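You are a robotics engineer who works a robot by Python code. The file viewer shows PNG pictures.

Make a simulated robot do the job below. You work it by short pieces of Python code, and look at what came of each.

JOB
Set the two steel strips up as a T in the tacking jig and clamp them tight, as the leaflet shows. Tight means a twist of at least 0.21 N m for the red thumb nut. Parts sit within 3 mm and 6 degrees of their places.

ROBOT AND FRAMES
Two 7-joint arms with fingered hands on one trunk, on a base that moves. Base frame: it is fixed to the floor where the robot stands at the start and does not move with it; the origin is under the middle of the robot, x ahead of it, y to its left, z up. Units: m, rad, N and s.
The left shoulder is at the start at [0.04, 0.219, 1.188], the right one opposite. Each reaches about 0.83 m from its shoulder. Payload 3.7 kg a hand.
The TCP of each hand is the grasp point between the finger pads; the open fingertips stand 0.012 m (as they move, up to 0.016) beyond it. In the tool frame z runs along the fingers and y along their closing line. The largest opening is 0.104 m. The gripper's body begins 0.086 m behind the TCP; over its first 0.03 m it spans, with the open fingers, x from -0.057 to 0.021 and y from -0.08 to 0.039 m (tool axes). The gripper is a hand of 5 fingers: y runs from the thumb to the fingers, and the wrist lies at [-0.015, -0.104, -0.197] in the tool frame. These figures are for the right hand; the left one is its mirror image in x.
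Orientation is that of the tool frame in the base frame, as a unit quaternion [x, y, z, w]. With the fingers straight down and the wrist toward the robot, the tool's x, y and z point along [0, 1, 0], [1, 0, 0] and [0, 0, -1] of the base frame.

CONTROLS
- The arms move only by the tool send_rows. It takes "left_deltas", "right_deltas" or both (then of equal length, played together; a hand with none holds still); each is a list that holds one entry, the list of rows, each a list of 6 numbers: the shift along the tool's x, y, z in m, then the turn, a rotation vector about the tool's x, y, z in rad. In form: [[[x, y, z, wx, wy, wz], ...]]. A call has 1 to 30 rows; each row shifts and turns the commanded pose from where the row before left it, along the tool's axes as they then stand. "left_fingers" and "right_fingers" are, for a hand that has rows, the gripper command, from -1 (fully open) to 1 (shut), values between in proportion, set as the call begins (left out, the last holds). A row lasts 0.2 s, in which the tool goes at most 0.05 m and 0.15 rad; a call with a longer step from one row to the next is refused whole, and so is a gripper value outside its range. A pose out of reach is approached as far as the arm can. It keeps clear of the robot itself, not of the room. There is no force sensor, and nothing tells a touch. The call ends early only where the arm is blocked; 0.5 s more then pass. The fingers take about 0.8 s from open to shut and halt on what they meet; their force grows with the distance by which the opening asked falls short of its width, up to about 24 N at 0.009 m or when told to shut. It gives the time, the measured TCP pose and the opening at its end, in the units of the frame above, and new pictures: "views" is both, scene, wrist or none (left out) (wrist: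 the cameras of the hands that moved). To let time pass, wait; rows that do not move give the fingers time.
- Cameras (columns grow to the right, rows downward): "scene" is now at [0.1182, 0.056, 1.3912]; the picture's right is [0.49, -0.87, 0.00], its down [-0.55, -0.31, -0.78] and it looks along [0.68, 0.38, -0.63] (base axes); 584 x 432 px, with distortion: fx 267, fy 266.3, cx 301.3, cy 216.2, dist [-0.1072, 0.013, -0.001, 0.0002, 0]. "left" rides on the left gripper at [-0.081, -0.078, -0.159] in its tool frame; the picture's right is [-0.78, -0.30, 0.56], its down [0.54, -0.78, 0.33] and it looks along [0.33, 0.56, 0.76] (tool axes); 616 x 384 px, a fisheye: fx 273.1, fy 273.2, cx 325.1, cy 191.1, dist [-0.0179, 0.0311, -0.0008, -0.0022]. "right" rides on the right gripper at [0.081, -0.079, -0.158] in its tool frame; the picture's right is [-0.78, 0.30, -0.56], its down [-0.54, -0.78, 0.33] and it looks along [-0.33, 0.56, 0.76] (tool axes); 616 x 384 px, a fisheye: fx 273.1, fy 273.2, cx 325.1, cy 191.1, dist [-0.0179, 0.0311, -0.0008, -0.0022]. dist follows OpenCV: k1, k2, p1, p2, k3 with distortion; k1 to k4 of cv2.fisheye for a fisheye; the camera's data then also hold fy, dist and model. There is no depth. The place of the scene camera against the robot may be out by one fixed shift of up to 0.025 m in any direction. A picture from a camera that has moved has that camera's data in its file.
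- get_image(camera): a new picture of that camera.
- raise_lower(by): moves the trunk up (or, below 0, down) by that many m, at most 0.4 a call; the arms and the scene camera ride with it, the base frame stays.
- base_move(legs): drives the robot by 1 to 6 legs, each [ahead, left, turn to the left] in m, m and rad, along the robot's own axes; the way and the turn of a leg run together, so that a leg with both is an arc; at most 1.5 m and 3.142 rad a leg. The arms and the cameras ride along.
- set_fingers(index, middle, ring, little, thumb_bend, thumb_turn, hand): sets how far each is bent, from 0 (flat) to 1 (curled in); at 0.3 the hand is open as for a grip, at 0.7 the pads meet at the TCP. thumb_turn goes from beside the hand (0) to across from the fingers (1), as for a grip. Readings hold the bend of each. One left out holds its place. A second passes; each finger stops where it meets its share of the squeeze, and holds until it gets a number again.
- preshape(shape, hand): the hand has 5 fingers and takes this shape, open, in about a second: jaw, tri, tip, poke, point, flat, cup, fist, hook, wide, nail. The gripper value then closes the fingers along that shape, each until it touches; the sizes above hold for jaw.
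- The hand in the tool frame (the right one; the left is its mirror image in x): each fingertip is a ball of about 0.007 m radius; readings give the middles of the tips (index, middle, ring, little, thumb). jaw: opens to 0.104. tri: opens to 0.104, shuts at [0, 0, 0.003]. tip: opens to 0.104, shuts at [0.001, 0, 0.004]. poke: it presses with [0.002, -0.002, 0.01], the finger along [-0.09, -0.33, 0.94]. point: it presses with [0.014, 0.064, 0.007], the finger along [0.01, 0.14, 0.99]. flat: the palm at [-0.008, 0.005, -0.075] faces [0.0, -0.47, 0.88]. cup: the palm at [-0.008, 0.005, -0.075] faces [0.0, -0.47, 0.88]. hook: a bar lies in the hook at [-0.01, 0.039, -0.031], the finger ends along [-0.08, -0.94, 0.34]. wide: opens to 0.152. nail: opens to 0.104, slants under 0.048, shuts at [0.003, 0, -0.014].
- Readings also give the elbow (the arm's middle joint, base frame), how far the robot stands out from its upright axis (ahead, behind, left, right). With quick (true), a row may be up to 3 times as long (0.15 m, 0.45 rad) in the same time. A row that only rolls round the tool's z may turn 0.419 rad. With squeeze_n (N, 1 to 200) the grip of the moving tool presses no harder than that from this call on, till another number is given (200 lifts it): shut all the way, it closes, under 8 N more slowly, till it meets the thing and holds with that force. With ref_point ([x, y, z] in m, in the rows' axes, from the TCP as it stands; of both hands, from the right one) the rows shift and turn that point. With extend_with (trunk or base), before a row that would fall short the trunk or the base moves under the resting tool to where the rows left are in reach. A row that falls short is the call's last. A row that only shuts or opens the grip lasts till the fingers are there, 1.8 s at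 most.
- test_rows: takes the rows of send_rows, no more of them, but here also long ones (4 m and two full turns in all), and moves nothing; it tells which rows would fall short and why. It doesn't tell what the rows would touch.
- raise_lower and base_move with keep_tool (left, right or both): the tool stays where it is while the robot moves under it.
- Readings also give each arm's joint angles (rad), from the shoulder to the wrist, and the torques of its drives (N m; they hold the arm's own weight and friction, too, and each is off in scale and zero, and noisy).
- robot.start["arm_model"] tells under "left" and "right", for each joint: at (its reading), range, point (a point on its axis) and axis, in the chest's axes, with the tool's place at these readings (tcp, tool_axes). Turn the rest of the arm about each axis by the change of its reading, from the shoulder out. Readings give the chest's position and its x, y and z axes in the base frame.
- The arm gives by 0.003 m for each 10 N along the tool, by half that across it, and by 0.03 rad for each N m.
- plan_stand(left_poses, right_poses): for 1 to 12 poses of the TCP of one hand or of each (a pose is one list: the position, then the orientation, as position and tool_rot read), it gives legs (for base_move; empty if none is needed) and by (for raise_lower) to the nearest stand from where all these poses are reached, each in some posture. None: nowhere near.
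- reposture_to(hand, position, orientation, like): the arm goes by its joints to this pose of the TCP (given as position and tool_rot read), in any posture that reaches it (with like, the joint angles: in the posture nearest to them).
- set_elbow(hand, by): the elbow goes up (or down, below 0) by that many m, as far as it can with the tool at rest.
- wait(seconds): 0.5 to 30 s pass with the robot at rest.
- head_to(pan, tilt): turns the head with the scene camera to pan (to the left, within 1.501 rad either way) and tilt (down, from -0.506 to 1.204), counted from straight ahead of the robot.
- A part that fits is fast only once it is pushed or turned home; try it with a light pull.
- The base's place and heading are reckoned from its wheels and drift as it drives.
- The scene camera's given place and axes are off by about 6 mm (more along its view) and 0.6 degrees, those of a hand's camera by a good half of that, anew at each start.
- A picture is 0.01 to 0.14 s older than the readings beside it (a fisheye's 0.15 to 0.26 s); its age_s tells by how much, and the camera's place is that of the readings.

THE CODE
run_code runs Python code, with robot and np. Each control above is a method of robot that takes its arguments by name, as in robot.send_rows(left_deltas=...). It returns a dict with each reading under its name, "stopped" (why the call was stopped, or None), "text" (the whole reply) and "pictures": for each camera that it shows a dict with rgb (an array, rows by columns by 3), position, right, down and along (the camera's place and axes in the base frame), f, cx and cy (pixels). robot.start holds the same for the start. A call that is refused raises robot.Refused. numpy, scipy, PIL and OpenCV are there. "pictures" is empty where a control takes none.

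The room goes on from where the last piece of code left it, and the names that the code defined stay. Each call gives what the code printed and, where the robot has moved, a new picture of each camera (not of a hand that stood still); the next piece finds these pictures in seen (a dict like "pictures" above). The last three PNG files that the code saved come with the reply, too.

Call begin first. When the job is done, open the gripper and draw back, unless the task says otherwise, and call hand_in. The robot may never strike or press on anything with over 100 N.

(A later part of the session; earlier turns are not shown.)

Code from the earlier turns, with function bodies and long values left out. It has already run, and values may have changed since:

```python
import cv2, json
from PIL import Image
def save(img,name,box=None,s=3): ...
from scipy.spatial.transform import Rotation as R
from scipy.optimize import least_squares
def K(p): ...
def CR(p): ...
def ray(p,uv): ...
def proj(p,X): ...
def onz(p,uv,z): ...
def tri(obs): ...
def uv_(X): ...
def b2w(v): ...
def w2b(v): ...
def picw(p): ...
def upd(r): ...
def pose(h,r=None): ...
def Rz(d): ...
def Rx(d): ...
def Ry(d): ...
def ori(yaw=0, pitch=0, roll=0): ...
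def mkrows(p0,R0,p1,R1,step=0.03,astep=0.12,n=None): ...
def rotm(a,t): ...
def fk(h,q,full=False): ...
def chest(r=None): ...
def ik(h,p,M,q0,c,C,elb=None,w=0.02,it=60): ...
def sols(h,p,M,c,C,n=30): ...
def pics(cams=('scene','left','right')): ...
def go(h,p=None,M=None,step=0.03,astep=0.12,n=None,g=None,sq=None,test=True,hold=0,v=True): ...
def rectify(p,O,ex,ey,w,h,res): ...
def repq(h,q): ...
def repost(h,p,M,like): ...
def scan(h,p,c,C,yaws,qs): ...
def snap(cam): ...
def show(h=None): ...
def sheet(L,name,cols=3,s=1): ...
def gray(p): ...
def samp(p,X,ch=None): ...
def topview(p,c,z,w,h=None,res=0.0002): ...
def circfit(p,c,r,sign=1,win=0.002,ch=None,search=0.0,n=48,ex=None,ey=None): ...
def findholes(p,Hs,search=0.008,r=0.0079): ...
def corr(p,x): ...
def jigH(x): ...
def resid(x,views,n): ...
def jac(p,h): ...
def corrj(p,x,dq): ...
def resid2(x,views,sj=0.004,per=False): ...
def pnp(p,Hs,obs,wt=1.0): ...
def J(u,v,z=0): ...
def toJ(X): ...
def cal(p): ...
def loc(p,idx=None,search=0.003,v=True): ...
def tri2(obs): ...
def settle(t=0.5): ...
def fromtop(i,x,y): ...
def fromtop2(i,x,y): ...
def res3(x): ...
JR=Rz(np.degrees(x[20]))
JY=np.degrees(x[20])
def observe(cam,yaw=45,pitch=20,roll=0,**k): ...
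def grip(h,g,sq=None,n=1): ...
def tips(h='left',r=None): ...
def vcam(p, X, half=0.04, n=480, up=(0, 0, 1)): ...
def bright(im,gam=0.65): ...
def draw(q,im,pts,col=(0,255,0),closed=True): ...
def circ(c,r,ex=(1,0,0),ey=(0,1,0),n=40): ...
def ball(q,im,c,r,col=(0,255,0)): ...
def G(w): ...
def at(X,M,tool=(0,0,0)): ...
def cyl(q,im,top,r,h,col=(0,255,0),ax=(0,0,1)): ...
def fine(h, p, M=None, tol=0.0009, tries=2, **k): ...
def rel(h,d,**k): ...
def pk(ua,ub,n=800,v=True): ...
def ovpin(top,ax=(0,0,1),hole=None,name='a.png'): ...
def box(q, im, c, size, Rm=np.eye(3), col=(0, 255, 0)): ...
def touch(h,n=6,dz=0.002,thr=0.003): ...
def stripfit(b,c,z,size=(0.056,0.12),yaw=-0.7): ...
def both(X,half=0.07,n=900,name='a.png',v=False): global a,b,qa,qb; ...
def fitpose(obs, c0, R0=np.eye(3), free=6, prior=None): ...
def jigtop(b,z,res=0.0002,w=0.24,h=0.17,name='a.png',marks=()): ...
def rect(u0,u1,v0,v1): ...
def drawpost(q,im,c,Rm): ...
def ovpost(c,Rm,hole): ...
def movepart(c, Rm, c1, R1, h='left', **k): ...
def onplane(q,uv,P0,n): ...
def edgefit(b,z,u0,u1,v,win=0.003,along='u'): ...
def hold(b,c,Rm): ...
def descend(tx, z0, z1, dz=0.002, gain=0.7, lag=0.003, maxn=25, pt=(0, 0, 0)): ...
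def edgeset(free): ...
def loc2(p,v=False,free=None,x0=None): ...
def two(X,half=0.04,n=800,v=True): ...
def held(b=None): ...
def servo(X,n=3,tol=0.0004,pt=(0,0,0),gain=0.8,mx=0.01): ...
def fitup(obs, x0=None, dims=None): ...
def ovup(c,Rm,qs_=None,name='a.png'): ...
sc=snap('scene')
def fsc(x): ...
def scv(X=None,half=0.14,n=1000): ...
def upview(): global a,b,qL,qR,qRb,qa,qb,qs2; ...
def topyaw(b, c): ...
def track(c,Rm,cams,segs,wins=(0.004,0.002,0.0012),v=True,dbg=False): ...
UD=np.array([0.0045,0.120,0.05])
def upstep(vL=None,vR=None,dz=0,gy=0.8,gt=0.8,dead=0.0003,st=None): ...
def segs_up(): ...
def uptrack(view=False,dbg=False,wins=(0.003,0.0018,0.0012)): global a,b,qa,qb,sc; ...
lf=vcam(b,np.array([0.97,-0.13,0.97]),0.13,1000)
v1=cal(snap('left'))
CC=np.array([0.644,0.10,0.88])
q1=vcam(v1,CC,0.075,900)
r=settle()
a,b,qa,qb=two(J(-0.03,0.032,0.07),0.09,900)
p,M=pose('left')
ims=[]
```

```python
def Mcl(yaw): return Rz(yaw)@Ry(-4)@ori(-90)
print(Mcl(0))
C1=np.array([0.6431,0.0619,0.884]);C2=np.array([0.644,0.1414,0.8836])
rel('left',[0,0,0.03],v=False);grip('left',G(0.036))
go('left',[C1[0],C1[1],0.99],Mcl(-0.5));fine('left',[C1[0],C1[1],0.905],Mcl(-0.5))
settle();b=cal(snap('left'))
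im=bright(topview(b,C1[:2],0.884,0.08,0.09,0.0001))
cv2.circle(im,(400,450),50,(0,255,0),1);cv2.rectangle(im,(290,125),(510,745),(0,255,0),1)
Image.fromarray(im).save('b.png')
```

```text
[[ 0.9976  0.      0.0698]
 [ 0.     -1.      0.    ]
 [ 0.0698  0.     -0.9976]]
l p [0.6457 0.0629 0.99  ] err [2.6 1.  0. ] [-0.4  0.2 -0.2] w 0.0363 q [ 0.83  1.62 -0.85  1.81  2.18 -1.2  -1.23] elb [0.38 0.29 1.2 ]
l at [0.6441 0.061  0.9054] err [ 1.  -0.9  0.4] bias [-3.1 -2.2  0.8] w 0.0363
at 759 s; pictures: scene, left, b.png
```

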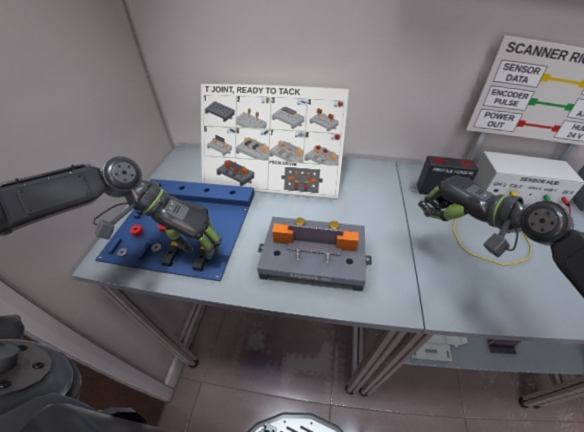

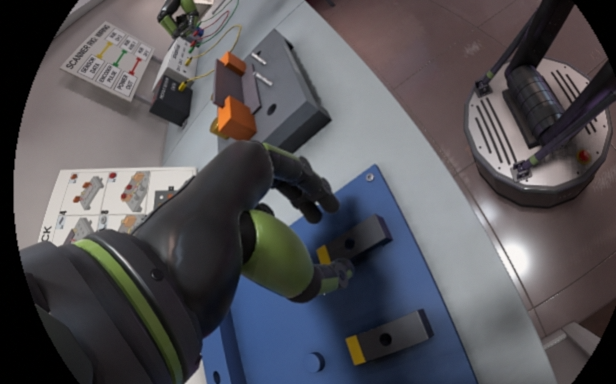

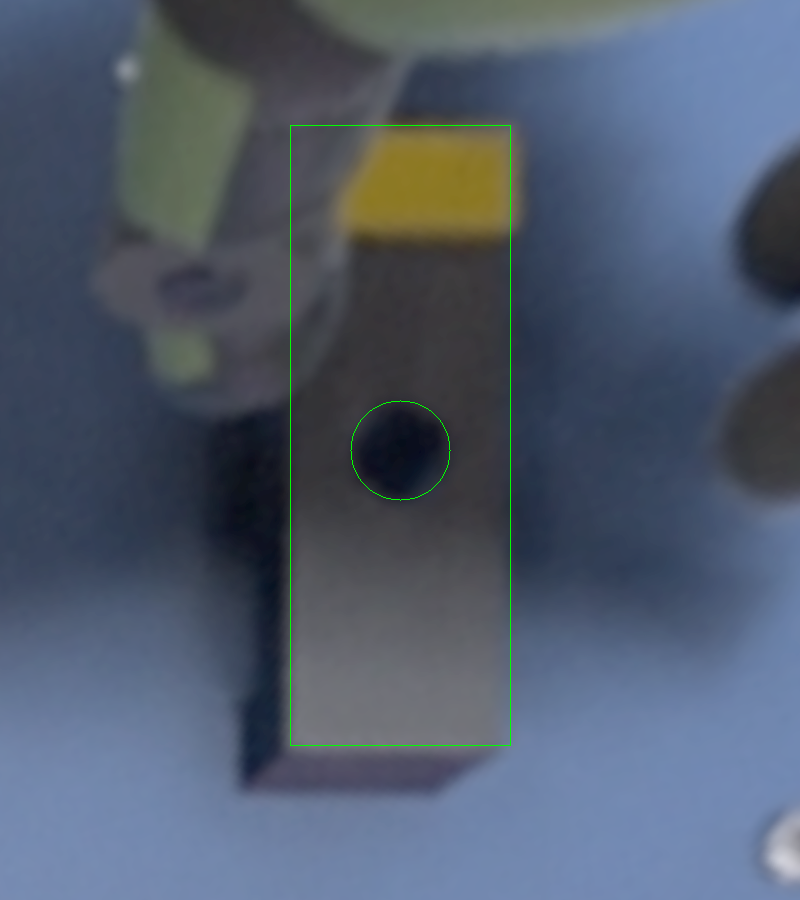

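```python
fine('left',[C1[0]-0.0005,C1[1],0.8838],Mcl(-0.5),step=0.006)
r=grip('left',1,sq=14);r=settle();print(r['left_grip_width'],np.round(np.array(r['left_fingertips'])[[0,1,4]]*1000,1));show('left')
both(C1,0.045,700)
ims=[bright(qa['rgb']),bright(qb['rgb'])]
rel('left',[0,0,0.012],step=0.004);r=settle();print(r['left_grip_width'])
both(C1+[0,0,0.005],0.045,700)
sheet(ims+[bright(qa['rgb']),bright(qb['rgb'])],'a.png',2)
```

```text
l at [0.6401 0.063  0.8823] err [-2.5  1.1 -1.5] bias [-4.6 -1.1 -0.5] w 0.0363
0.0169 [[ -8.6  13.1   3.3]
 [  9.2  13.2   4.4]
 [  0.1 -18.6   2.6]]
l p [0.6401 0.0621 0.8832] err [ 2.1  1.3 -0.1] [-0.2  0.3 -0.1] w 0.0169 q [ 0.66  1.56 -1.    1.78  2.15 -0.95 -1.4 ] elb [0.39 0.28 1.18]
l p [0.6411 0.0617 0.8946] err [ 3.1  0.9 -0.7] [-0.1  0.3 -0.1] w 0.017 q [ 0.68  1.58 -0.99  1.79  2.16 -0.97 -1.38] elb [0.39 0.29 1.18]
0.017
at 766 s; pictures: scene, left, a.png
```

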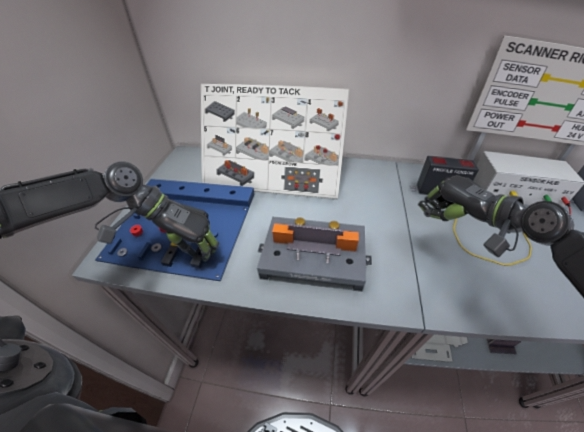

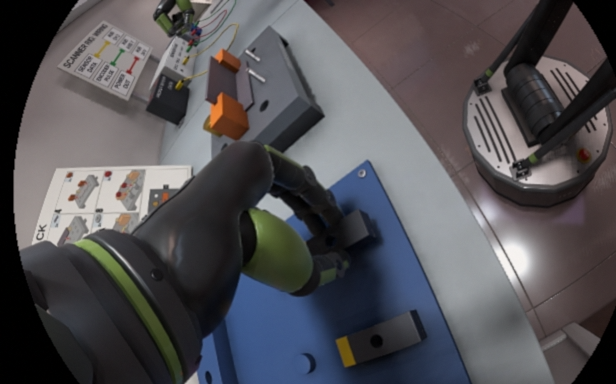

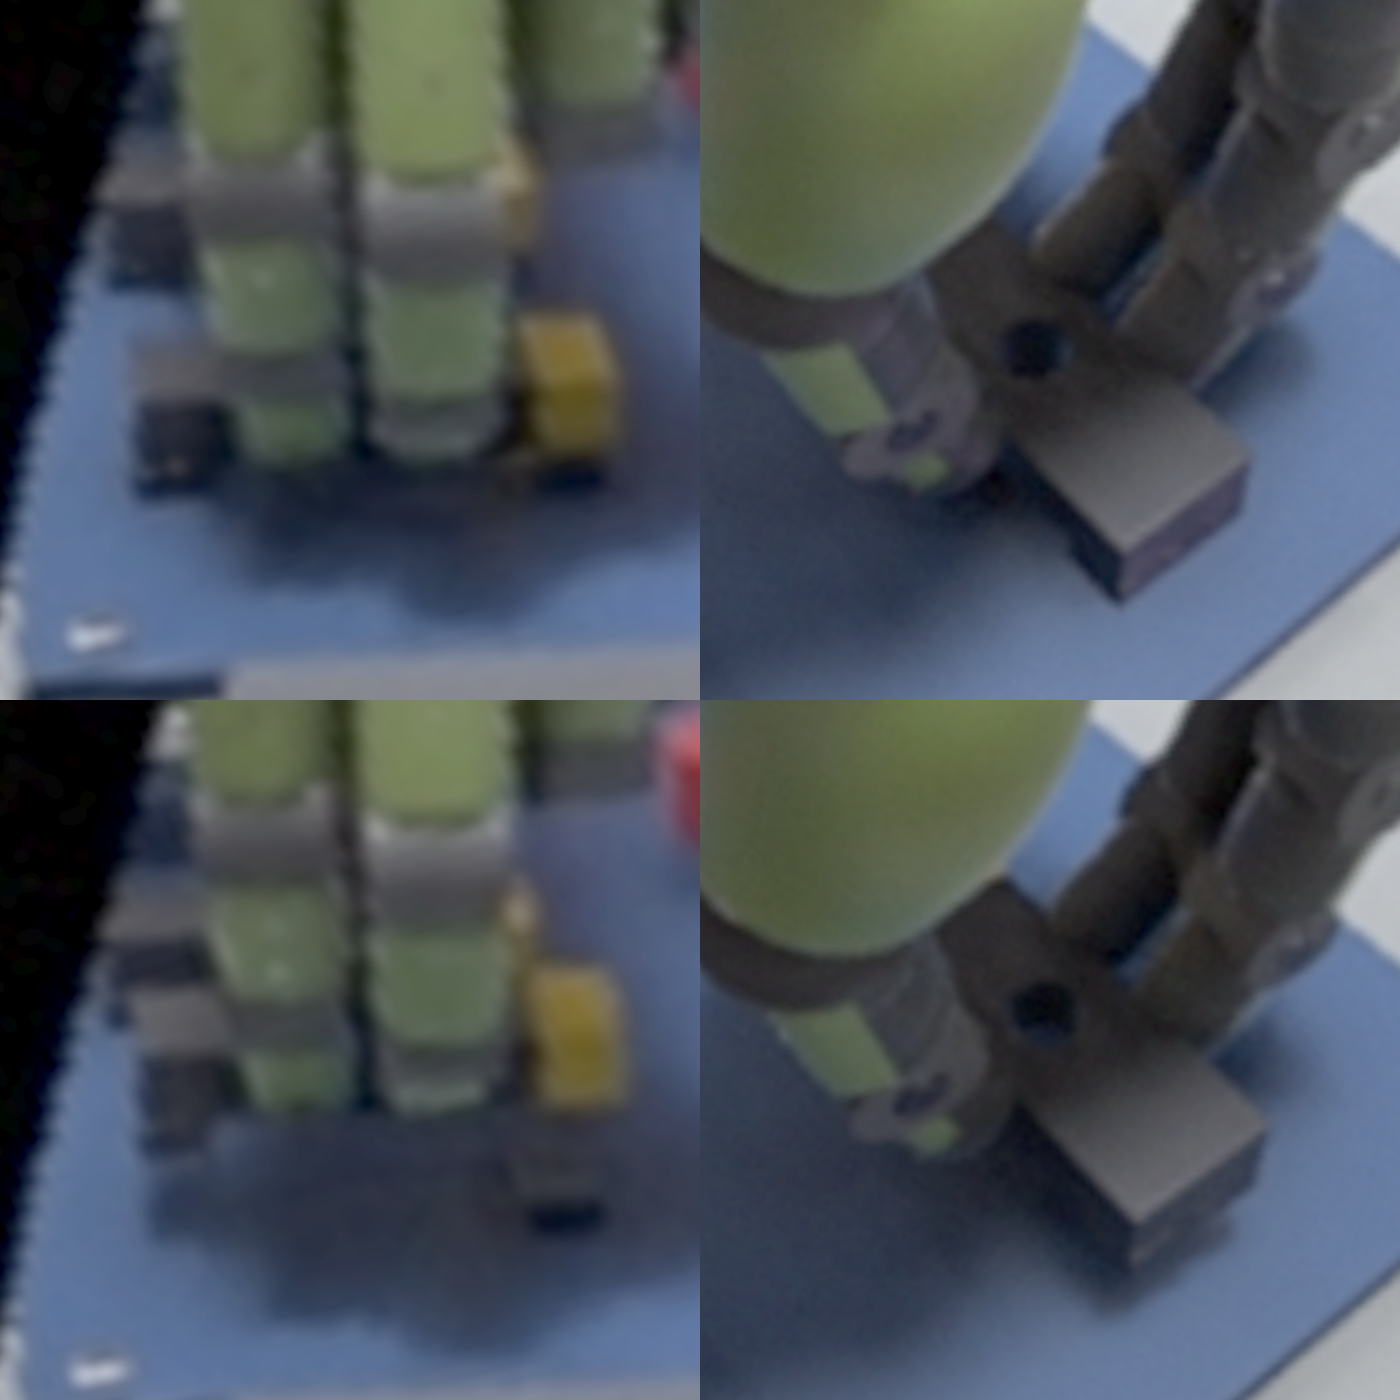

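```python
rel('left',[0,0,0.09],step=0.015,v=False)
go('left',J(-0.055,-0.032,0.08),Mcl(JY),step=0.022,v=False);fine('left',J(-0.051,-0.032,0.048),Mcl(JY),step=0.01)
a,b,qa,qb=two(J(-0.048,-0.032,0.035),0.045,900)
sheet([bright(qa['rgb']),bright(qb['rgb'])],'a.png',2)
```

```text
l at [ 0.6483 -0.2302  0.9554] err [-0.1 -0.3  0.1] bias [-3.6  0.3 -0.3] w 0.0168
right inliers 79 of 120 [ 5.8  1.4 -0.8 -4.9  2.6 -0.2]
left inliers 66 of 88 [ 0.  -0.4 -0.1  1.1 -0.5  0.5]
at 773 s; pictures: scene, left, a.png
```

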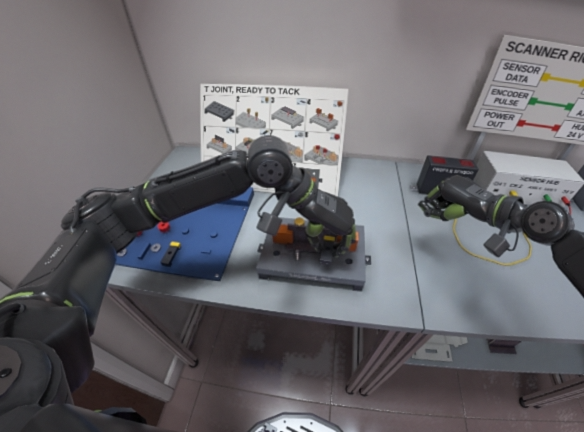

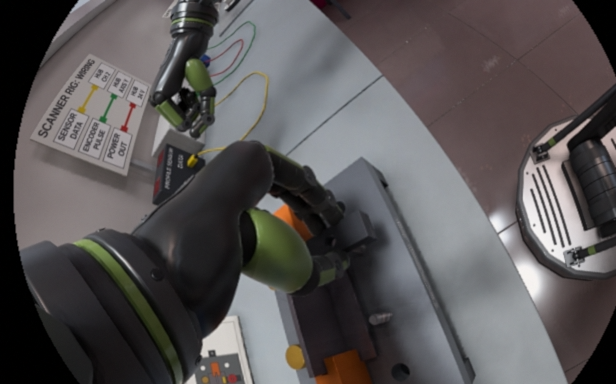

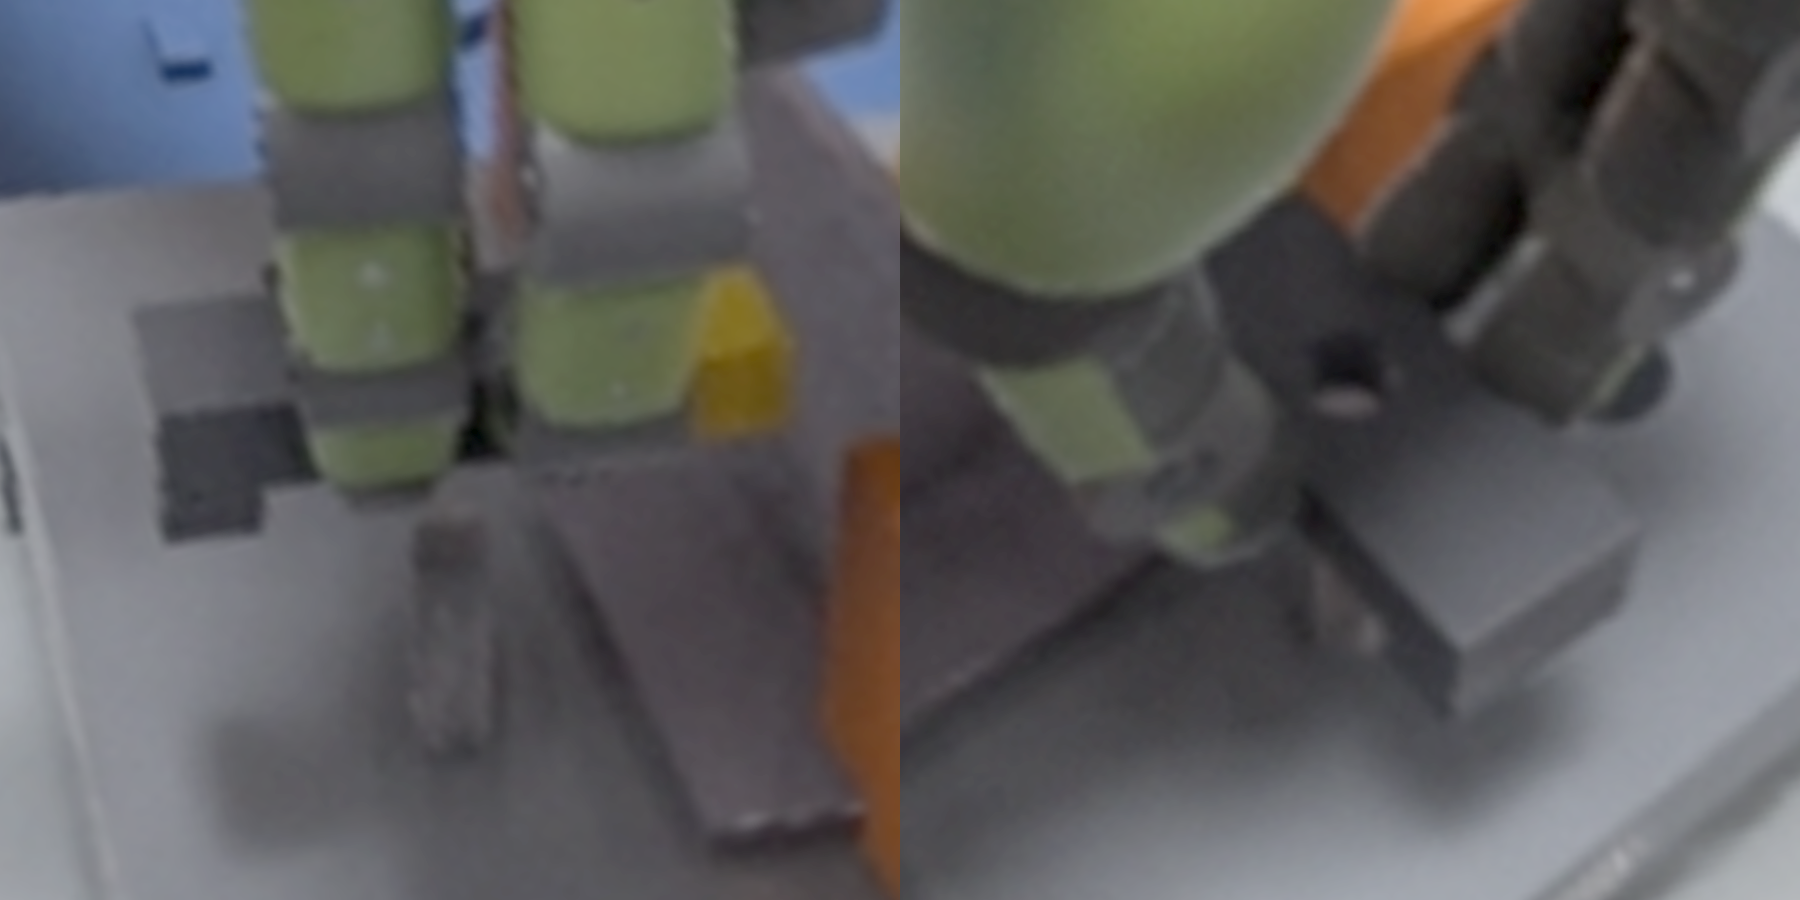

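```python
obs=[(qa,(133,309),(-.0295,.011,0)),(qa,(156,416),(-.0295,-.011,0)),(qa,(166,546),(-.0295,-.011,-.014)),(qa,(795,342),(.0325,-.0113,.0003)),(qa,(789,430),(.0325,-.0113,-.0103)),(qa,(755,265),(.0325,.0113,.0003)),
(qb,(561,652),(-.0295,.011,0)),(qb,(740,531),(-.0295,-.011,0)),(qb,(555,718),(-.0295,.011,-.014)),(qb,(447,375),(0,0,0))]
c1,R1=fitpose(obs,J(-0.048,-0.032,0.048),JR)
STUD={1:J(-0.048,0.032,0.028),-1:J(-0.048,-0.032,0.028)}
def ovcl(c,Rm,s,name='a.png'):
    ims=[]
    for q in (qa,qb):
        im=bright(q['rgb']);box(q,im,c+Rm@[0.0015,0,0],(0.062,0.022,0.010),Rm);box(q,im,c+Rm@[-0.025,0,-0.01],(0.009,0.022,0.004),Rm)
        cyl(q,im,c,0.005,0.01,(255,255,0),Rm[:,2]);cyl(q,im,STUD[s],0.004,0.028,(0,255,255),JR[:,2]);ims.append(im)
    sheet(ims,name,2)
ovcl(c1,R1,-1)
```

```text
J pos [-48.4 -31.9  48.3] rot [-3.3 -1.2 -3.6] res [  2.5   8.7  -2.3  -4.7  -0.9  -2.3   4.6   0.8   8.4  11.8 -16.2 -11.1  -8.7   2.8   4.8  -8.6  -3.9   6.4   5.4  -3.7]
at 773 s; pictures: a.png
```

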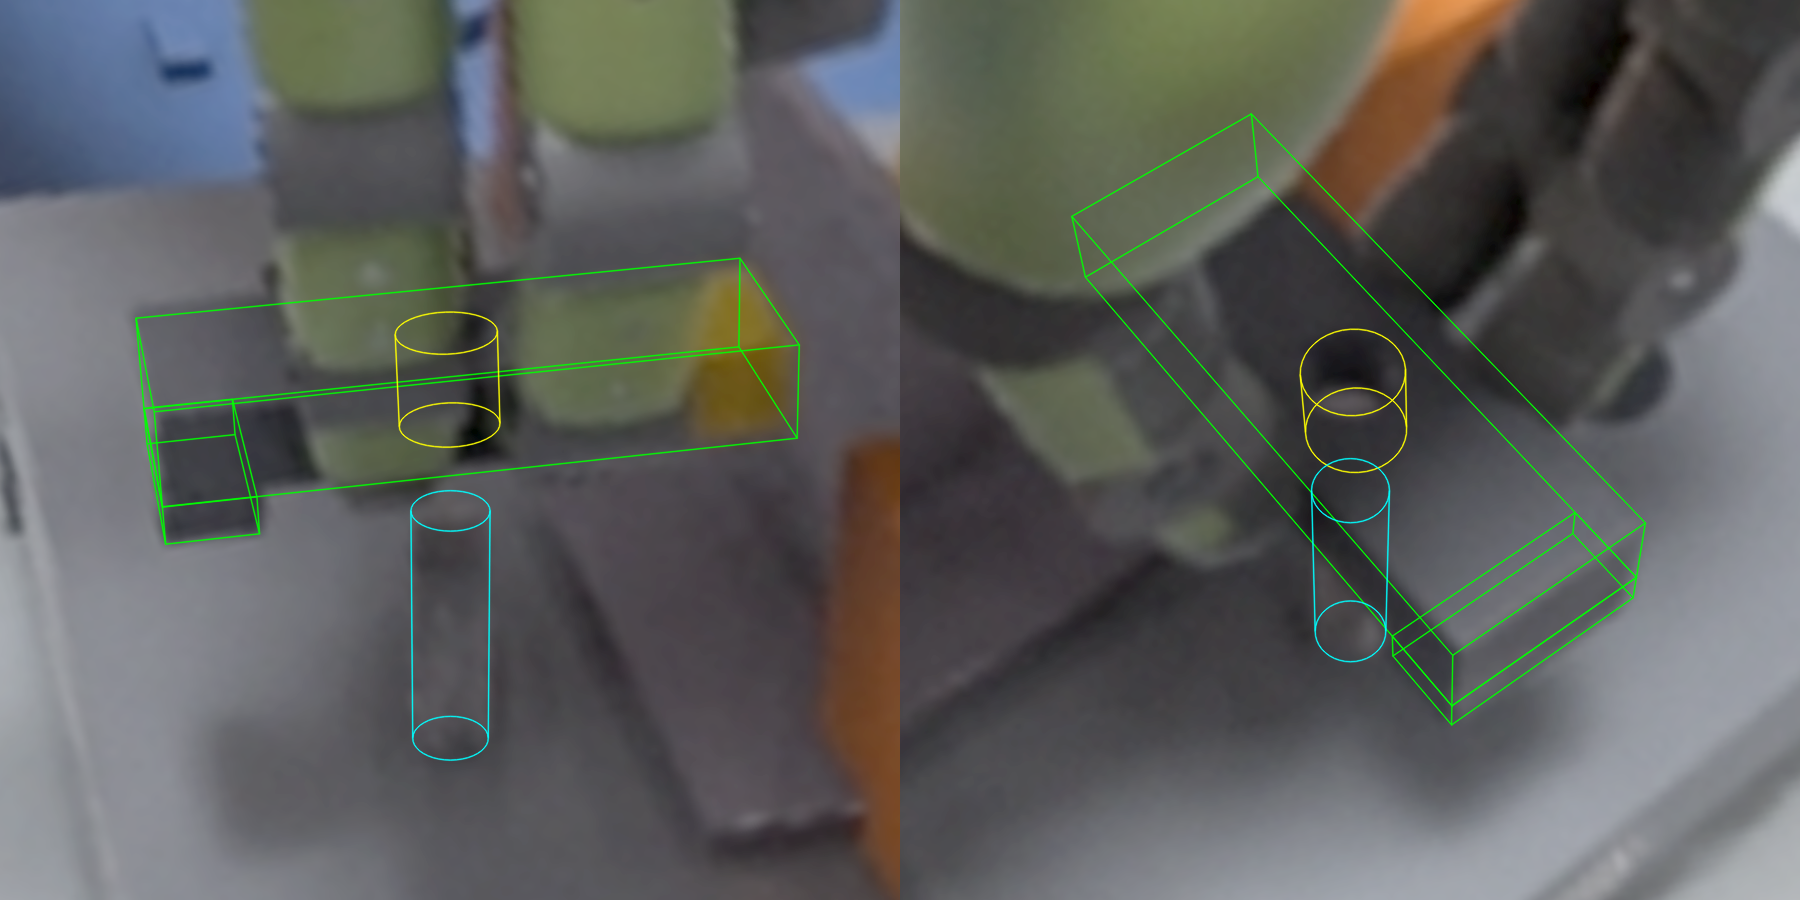

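```python
def clpt(k,d):
    w,t,h,xn,xh=d
    return dict(hl=(xh,w/2,0),hr=(xh,-w/2,0),hrb=(xh,-w/2,-h),hlb=(xh,w/2,-h),nr=(xn,-w/2-.0003,.0003),nrb=(xn,-w/2-.0003,-t-.0003),nl=(xn,w/2+.0003,.0003),o=(0,0,0),fb=(xh+.01,-w/2,-h),ft=(xh+.01,-w/2,-t))[k]
CD=np.array([0.022,0.009,0.014,0.0322,-0.0297])
def fitcl(obs,c0,free=True):
    def f(x):
        Rm=JR@R.from_rotvec(x[3:6]).as_matrix();d=x[6:] if free else CD
        return np.r_[np.concatenate([proj(q,x[:3]+Rm@np.array(clpt(k,d)))-np.array(uv) for q,uv,k in obs]),(x[6:]-CD)*np.array([8000,2000,2000,6000,6000])]
    s=least_squares(f,np.r_[c0,0,0,0,CD],x_scale=0.001,loss='soft_l1',f_scale=4);x=s.x
    print('J',np.round(toJ(x[:3])*1000,1),'rot',np.round(np.degrees(x[3:6]),1),'dims',np.round(x[6:]*1000,1),np.round(s.fun,0))
    return x[:3],JR@R.from_rotvec(x[3:6]).as_matrix(),x[6:]
obs=[(qa,(133,309),'hl'),(qa,(156,416),'hr'),(qa,(166,546),'hrb'),(qa,(795,342),'nr'),(qa,(789,430),'nrb'),(qa,(262,533),'fb'),(qa,(262,485),'ft'),
(qb,(561,652),'hl'),(qb,(740,531),'hr'),(qb,(555,718),'hlb'),(qb,(447,375),'o')]
c1,R1,CD=fitcl(obs,c1)
def ovcl(c,Rm,s,name='a.png'):
    ims=[];w,t,h,xn,xh=CD
    for q in (qa,qb):
        im=bright(q['rgb']);box(q,im,c+Rm@[(xn+xh)/2,0,0],(xn-xh,w,t),Rm);box(q,im,c+Rm@[xh+0.005,0,-t],(0.01,w,h-t),Rm)
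        cyl(q,im,c,0.005,t,(255,255,0),Rm[:,2]);cyl(q,im,STUD[s],0.004,0.028,(0,255,255),JR[:,2]);ims.append(im)
    sheet(ims,name,2)
hold(b,c1,R1)
movepart(c1,R1,J(-0.048,-0.032,0.044),JR,step=0.003,astep=0.02);settle()
servo((-0.048,-0.032,0.040))
a,b,qa,qb=two(J(-0.048,-0.032,0.03),0.045,900)
c,Rm=held(b);print(np.degrees(R.from_matrix(JR.T@Rm).as_rotvec()));ovcl(c,Rm,-1)
sheet([bright(qa['rgb']),bright(qb['rgb'])],'b.png',2)
```

```text
J [-48.4 -31.4  48.2] rot [ 0.5 -1.  -2.3] dims [ 21.2   9.   14.2  32.2 -29.7] [-3.  3. -2. -1. -2. -2. -1.  2.  1. -1.  5. -1.  3.  1. -0. -1.  2. -4. -4. 10.  1. -1. -6. -0.  0.  0. -0.]
l p [ 0.649  -0.2297  0.9505] err [ 3.8  0.8 -0.3] [ 0.   0.3 -0.1] w 0.0161 q [ 1.05  0.83 -1.02  1.91  1.44 -1.18 -0.32] elb [0.54 0.14 1.09]
servo [-48.1 -31.7  39.7]
right inliers 80 of 121 [ 5.8  1.5 -0.9 -4.2  2.9 -0.7]
left inliers 60 of 79 [ 0.5 -0.7 -0.7  0.7 -0.6 -1.2]
[ 0.1037 -0.1604 -0.0671]
at 778 s; pictures: scene, left, a.png, b.png
```

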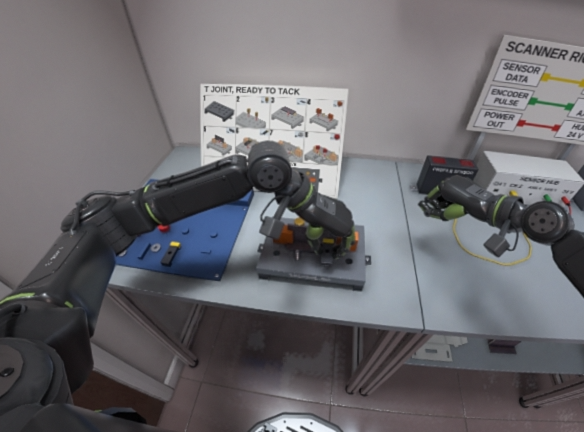

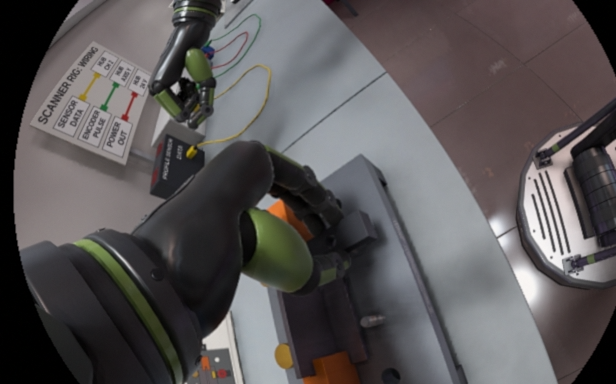

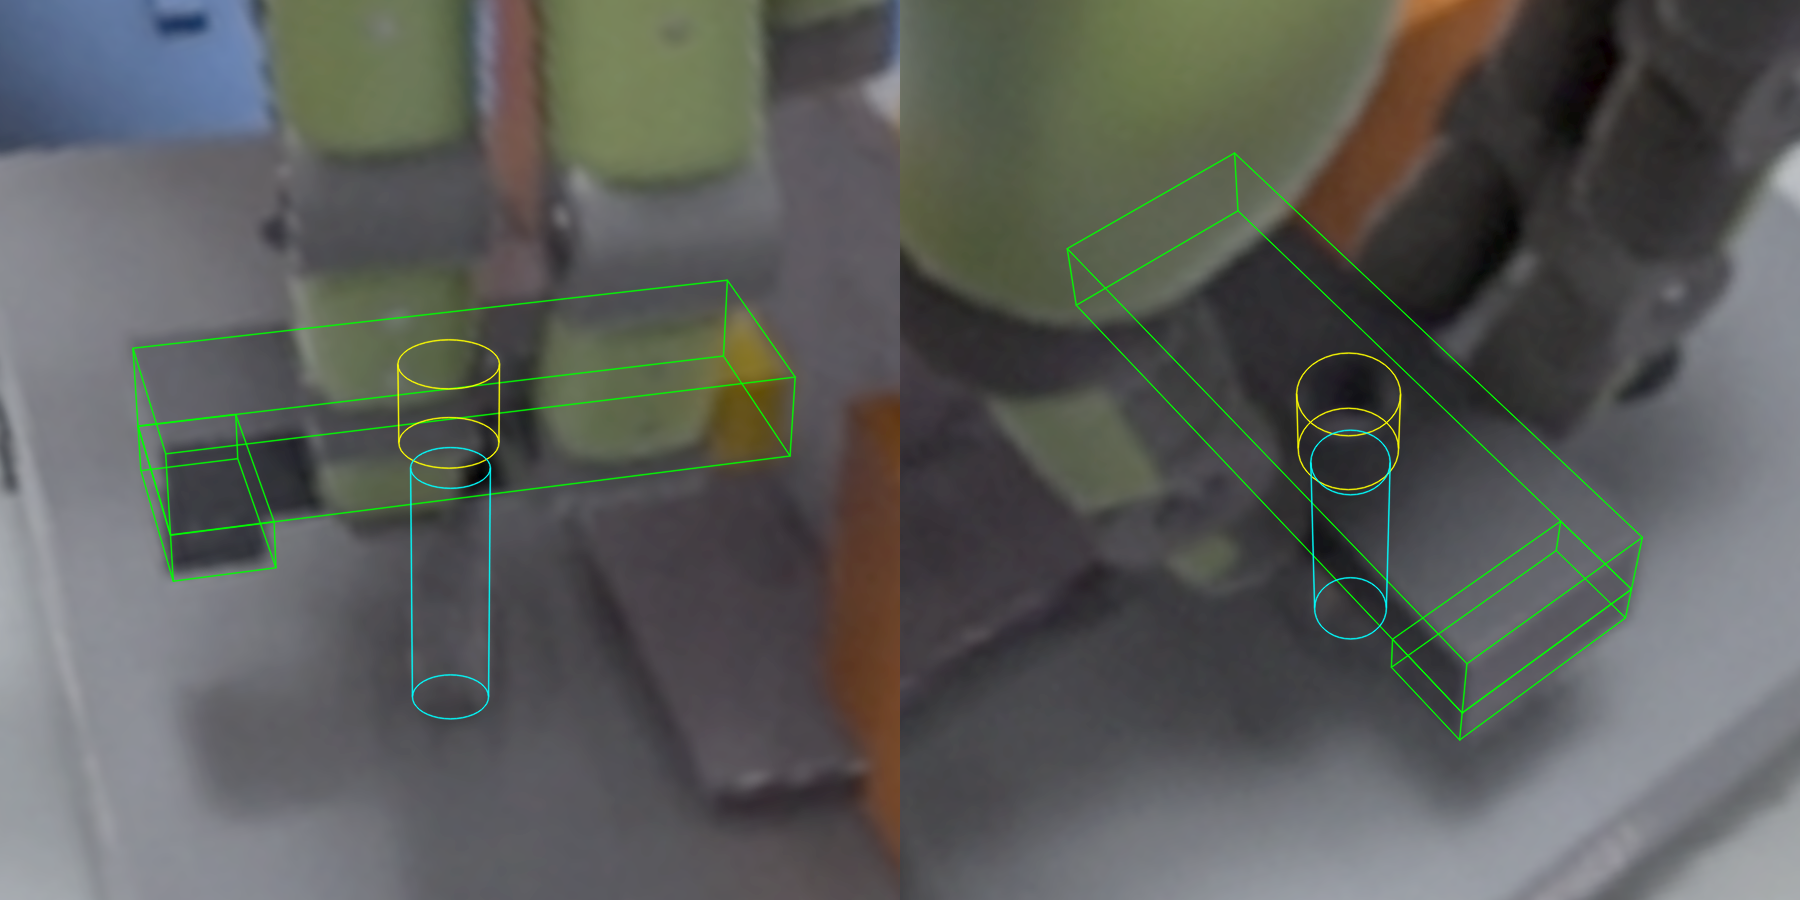

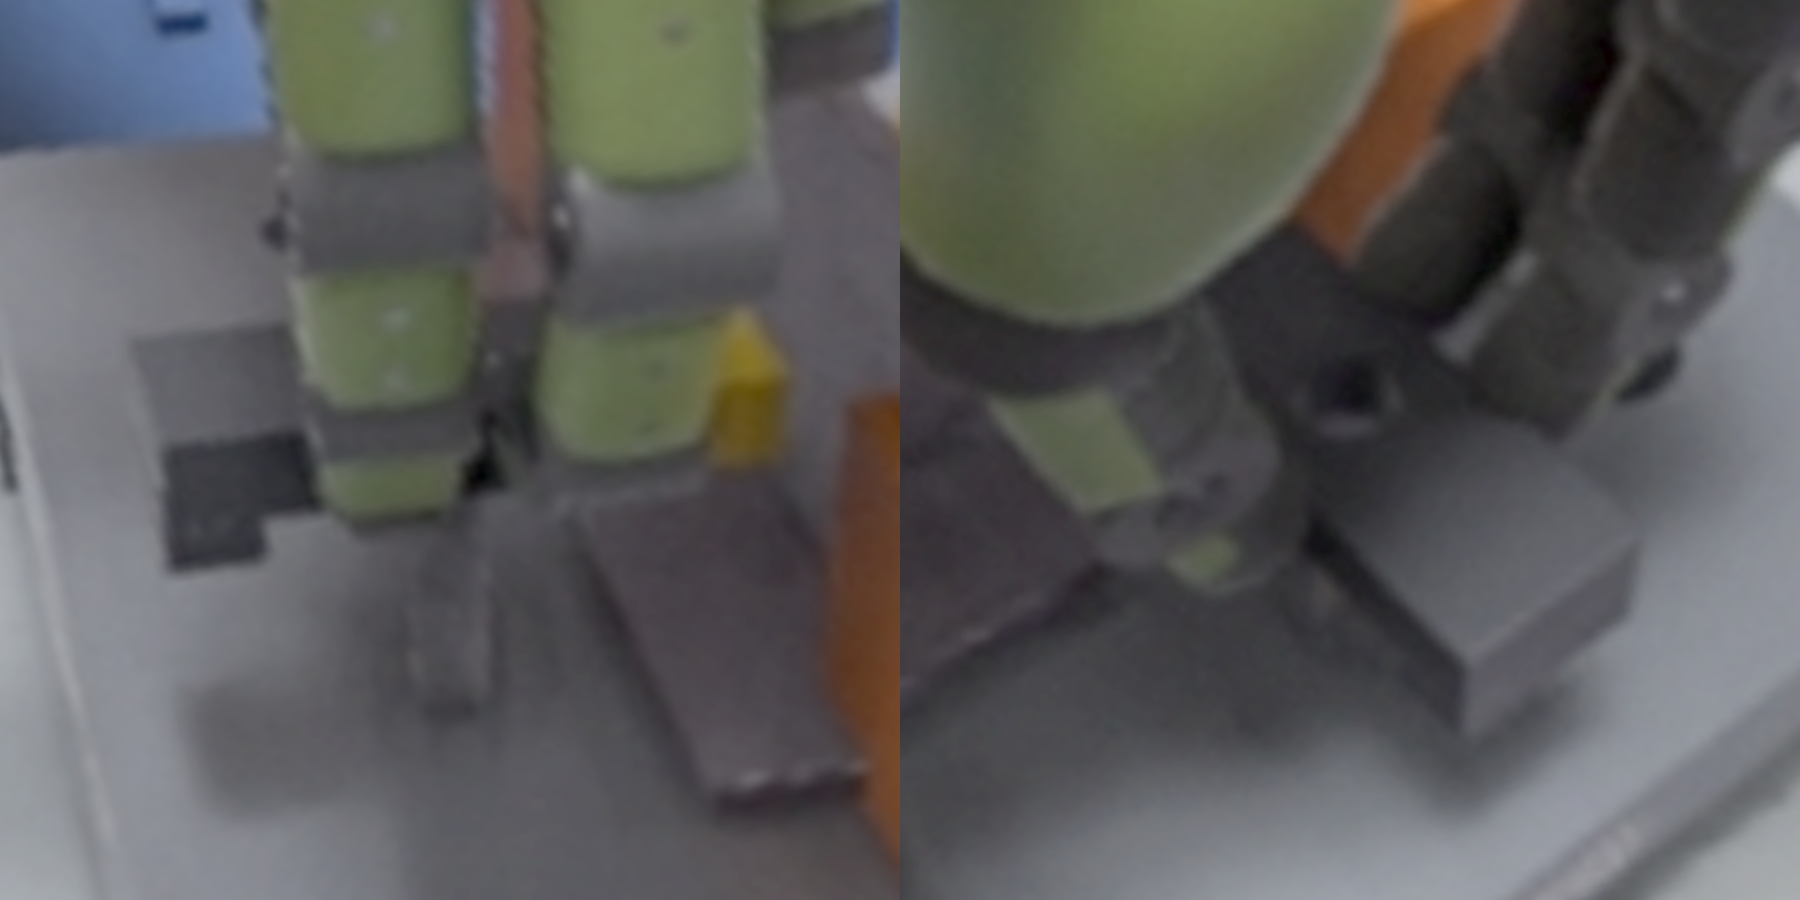

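```python
ok=descend((-0.0478,-0.032),0.037,0.030,dz=0.0015,lag=0.0025)
a,b,qa,qb=two(J(-0.048,-0.032,0.025),0.045,900)
c,Rm=held(b);ovcl(c,Rm,-1)
```

```text
[-48.1 -31.7  39.8] lag 0.0 yaw -0.1
[-47.3 -32.   38.1] lag -0.1 yaw -0.1
[-48.1 -32.4  36.9] lag 0.1 yaw -0.1
[-47.9 -31.9  35.8] lag 0.5 yaw -0.1
[-47.9 -32.1  34.5] lag 0.7 yaw -0.1
[-47.4 -31.6  32.8] lag 0.6 yaw -0.0
[-47.3 -31.9  31.4] lag 0.6 yaw -0.0
[-47.2 -32.2  29.8] lag -0.2 yaw -0.1
right inliers 75 of 118 [ 5.7  1.4 -0.9 -4.6  3.2 -0.4]
left inliers 54 of 68 [ 0.7 -0.2  0.2  0.9 -0.8 -2.1]
at 786 s; pictures: scene, left, a.png
```

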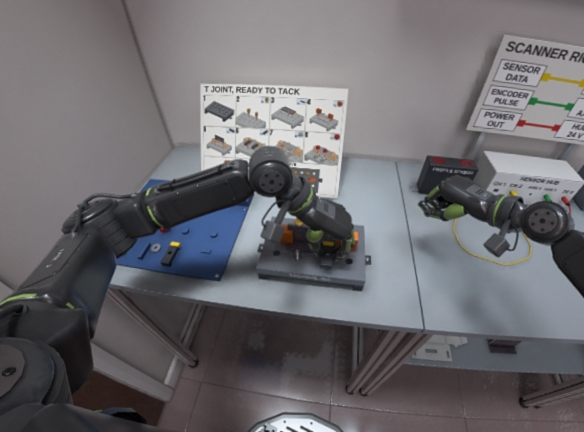

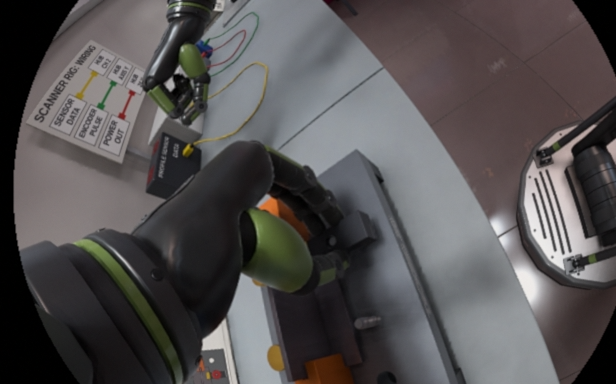

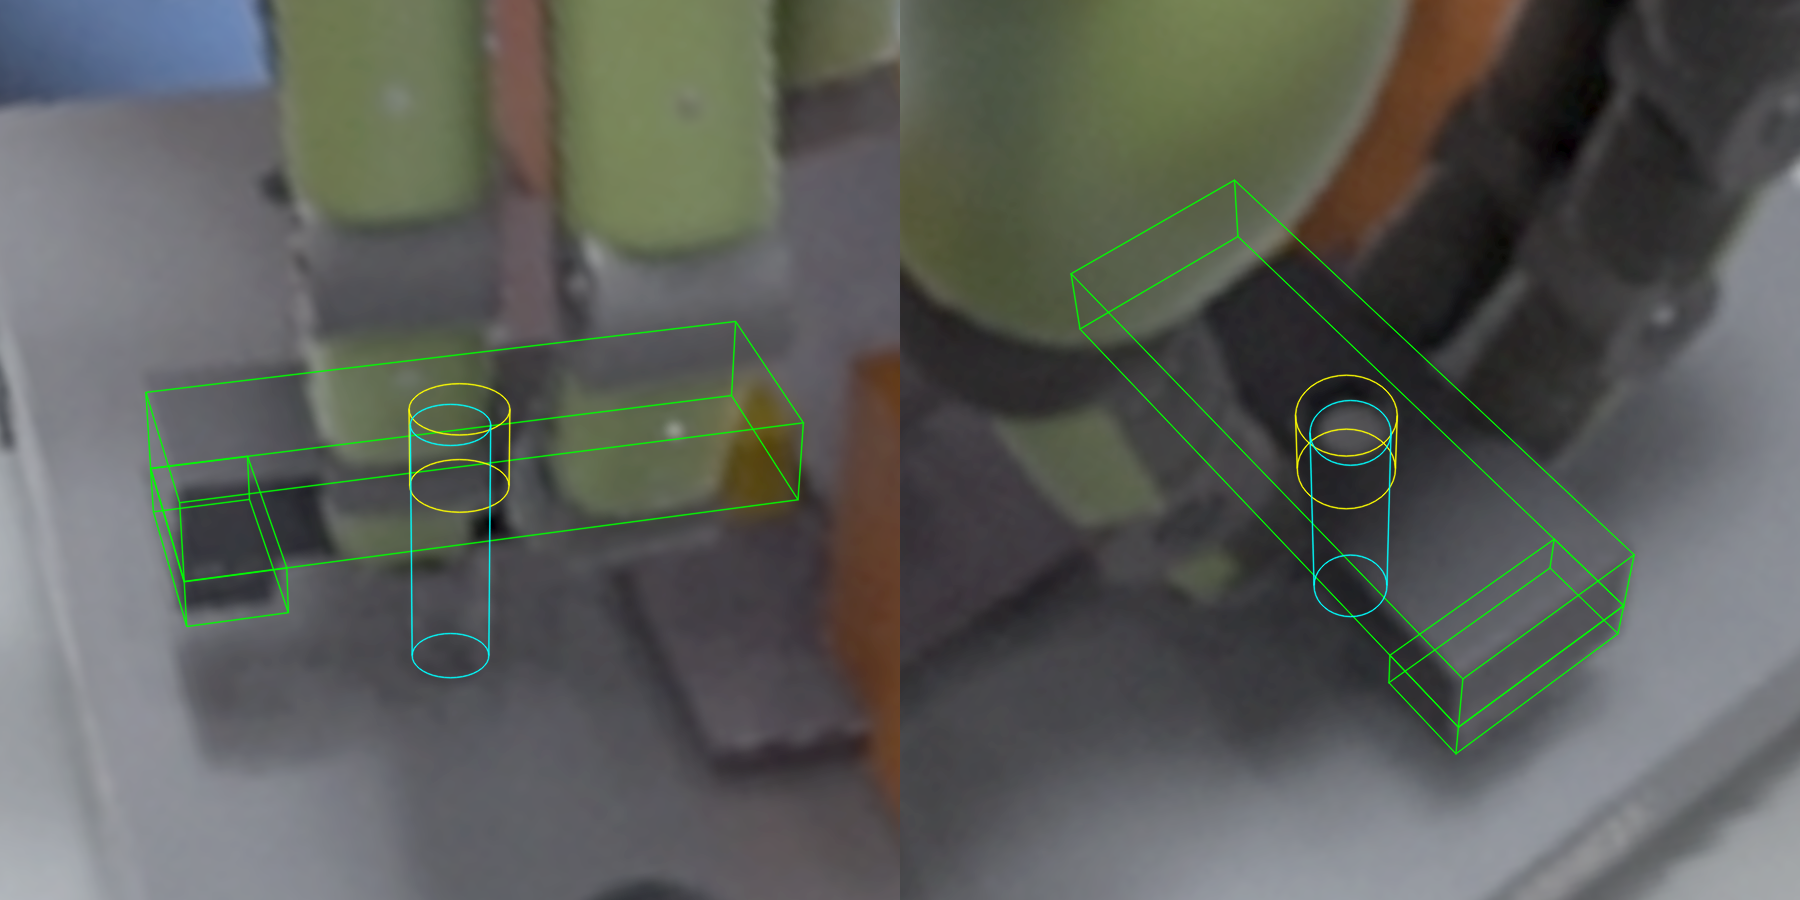

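```python
ok=descend((-0.048,-0.032),0.015,0.0135,dz=0.0025,lag=0.0025)
a,b,qa,qb=two(J(-0.048,-0.032,0.015),0.045,900)
ovcl(J(-0.048,-0.032,0.014),JR,-1)
```

```text
[-47.1 -32.3  29.8] lag 0.0 yaw -0.0
[-48.2 -31.8  29.4] lag 0.1 yaw 0.0
[-47.8 -31.7  27.4] lag 0.6 yaw -0.0
[-47.7 -32.1  24.7] lag 0.4 yaw -0.1
[-47.6 -32.1  22.4] lag 0.5 yaw -0.0
[-48.3 -31.7  20. ] lag 0.7 yaw -0.1
[-48.5 -31.5  17.6] lag 0.8 yaw -0.1
[-48.2 -31.8  14.8] lag 0.5 yaw -0.1
[-48.3 -31.8  14.6] lag 1.1 yaw -0.1
right inliers 68 of 125 [ 5.2  1.1 -0.6 -7.   4.3  0. ]
left inliers 47 of 68 [-0.1 -1.9 -0.3  1.7 -1.  -0.3]
at 794 s; pictures: scene, left, a.png
```

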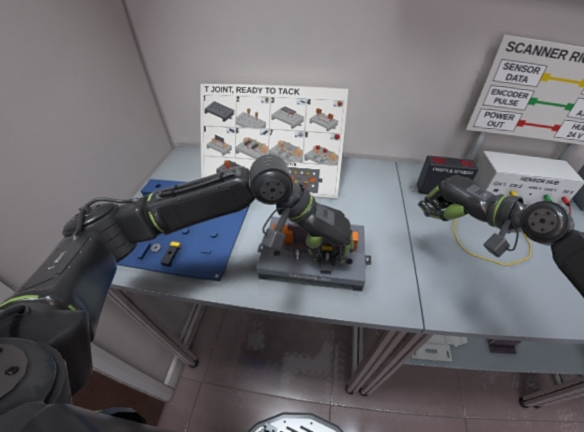

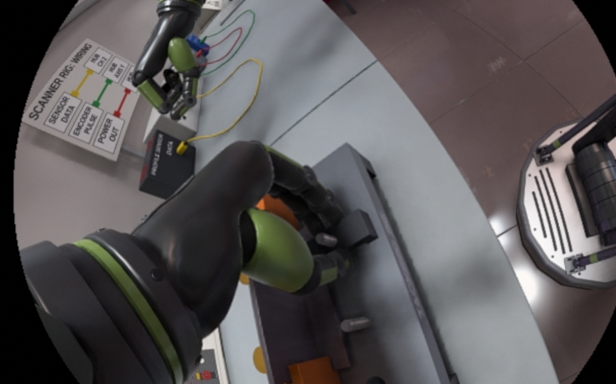

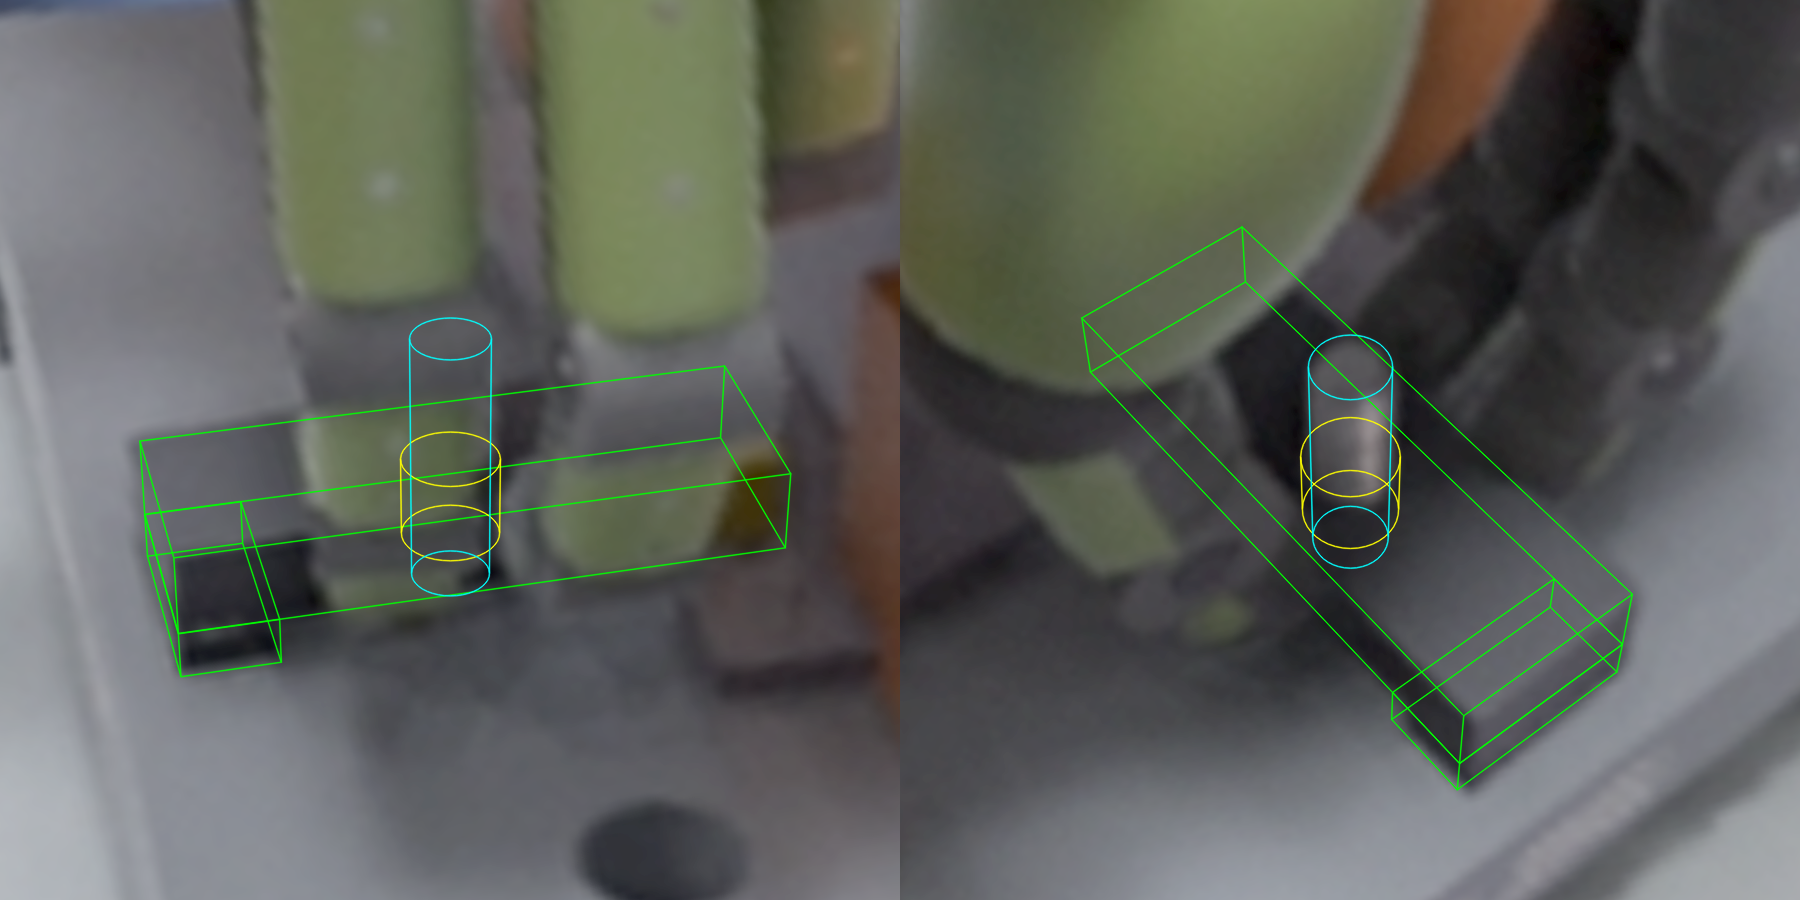

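```python
grip('left',G(0.036));rel('left',[0,0,0.03],step=0.01,v=False);rel('left',[-0.005,0,0.045],v=False);settle()
a,b,qa,qb=two(J(-0.048,-0.032,0.015),0.06,700)
ovcl(J(-0.048,-0.032,0.014),JR,-1)
go('left',[C2[0],C2[1],0.99],Mcl(-0.2));fine('left',[C2[0],C2[1],0.905],Mcl(-0.2))
settle();b=cal(snap('left'))
im=bright(topview(b,C2[:2],0.884,0.08,0.09,0.0001))
cv2.circle(im,(400,450),50,(0,255,0),1);cv2.rectangle(im,(290,125),(510,745),(0,255,0),1)
Image.fromarray(im).save('b.png')
```

```text
right inliers 81 of 127 [ 5.6  1.4 -0.9 -5.2  3.1  0.1]
left inliers 82 of 114 [ 0.4 -0.4 -0.4 -0.4 -1.1 -1.1]
l p [0.6483 0.1439 0.9899] err [ 4.3  2.5 -0.1] [-0.3  0.1 -0.3] w 0.0354 q [ 0.78  1.72 -0.89  1.62  2.32 -1.3  -1.5 ] elb [0.36 0.29 1.22]
l at [0.6427 0.1424 0.9051] err [-1.3  1.   0.1] bias [-4.5 -1.6 -1.6] w 0.0354
at 806 s; pictures: scene, left, a.png, b.png
```

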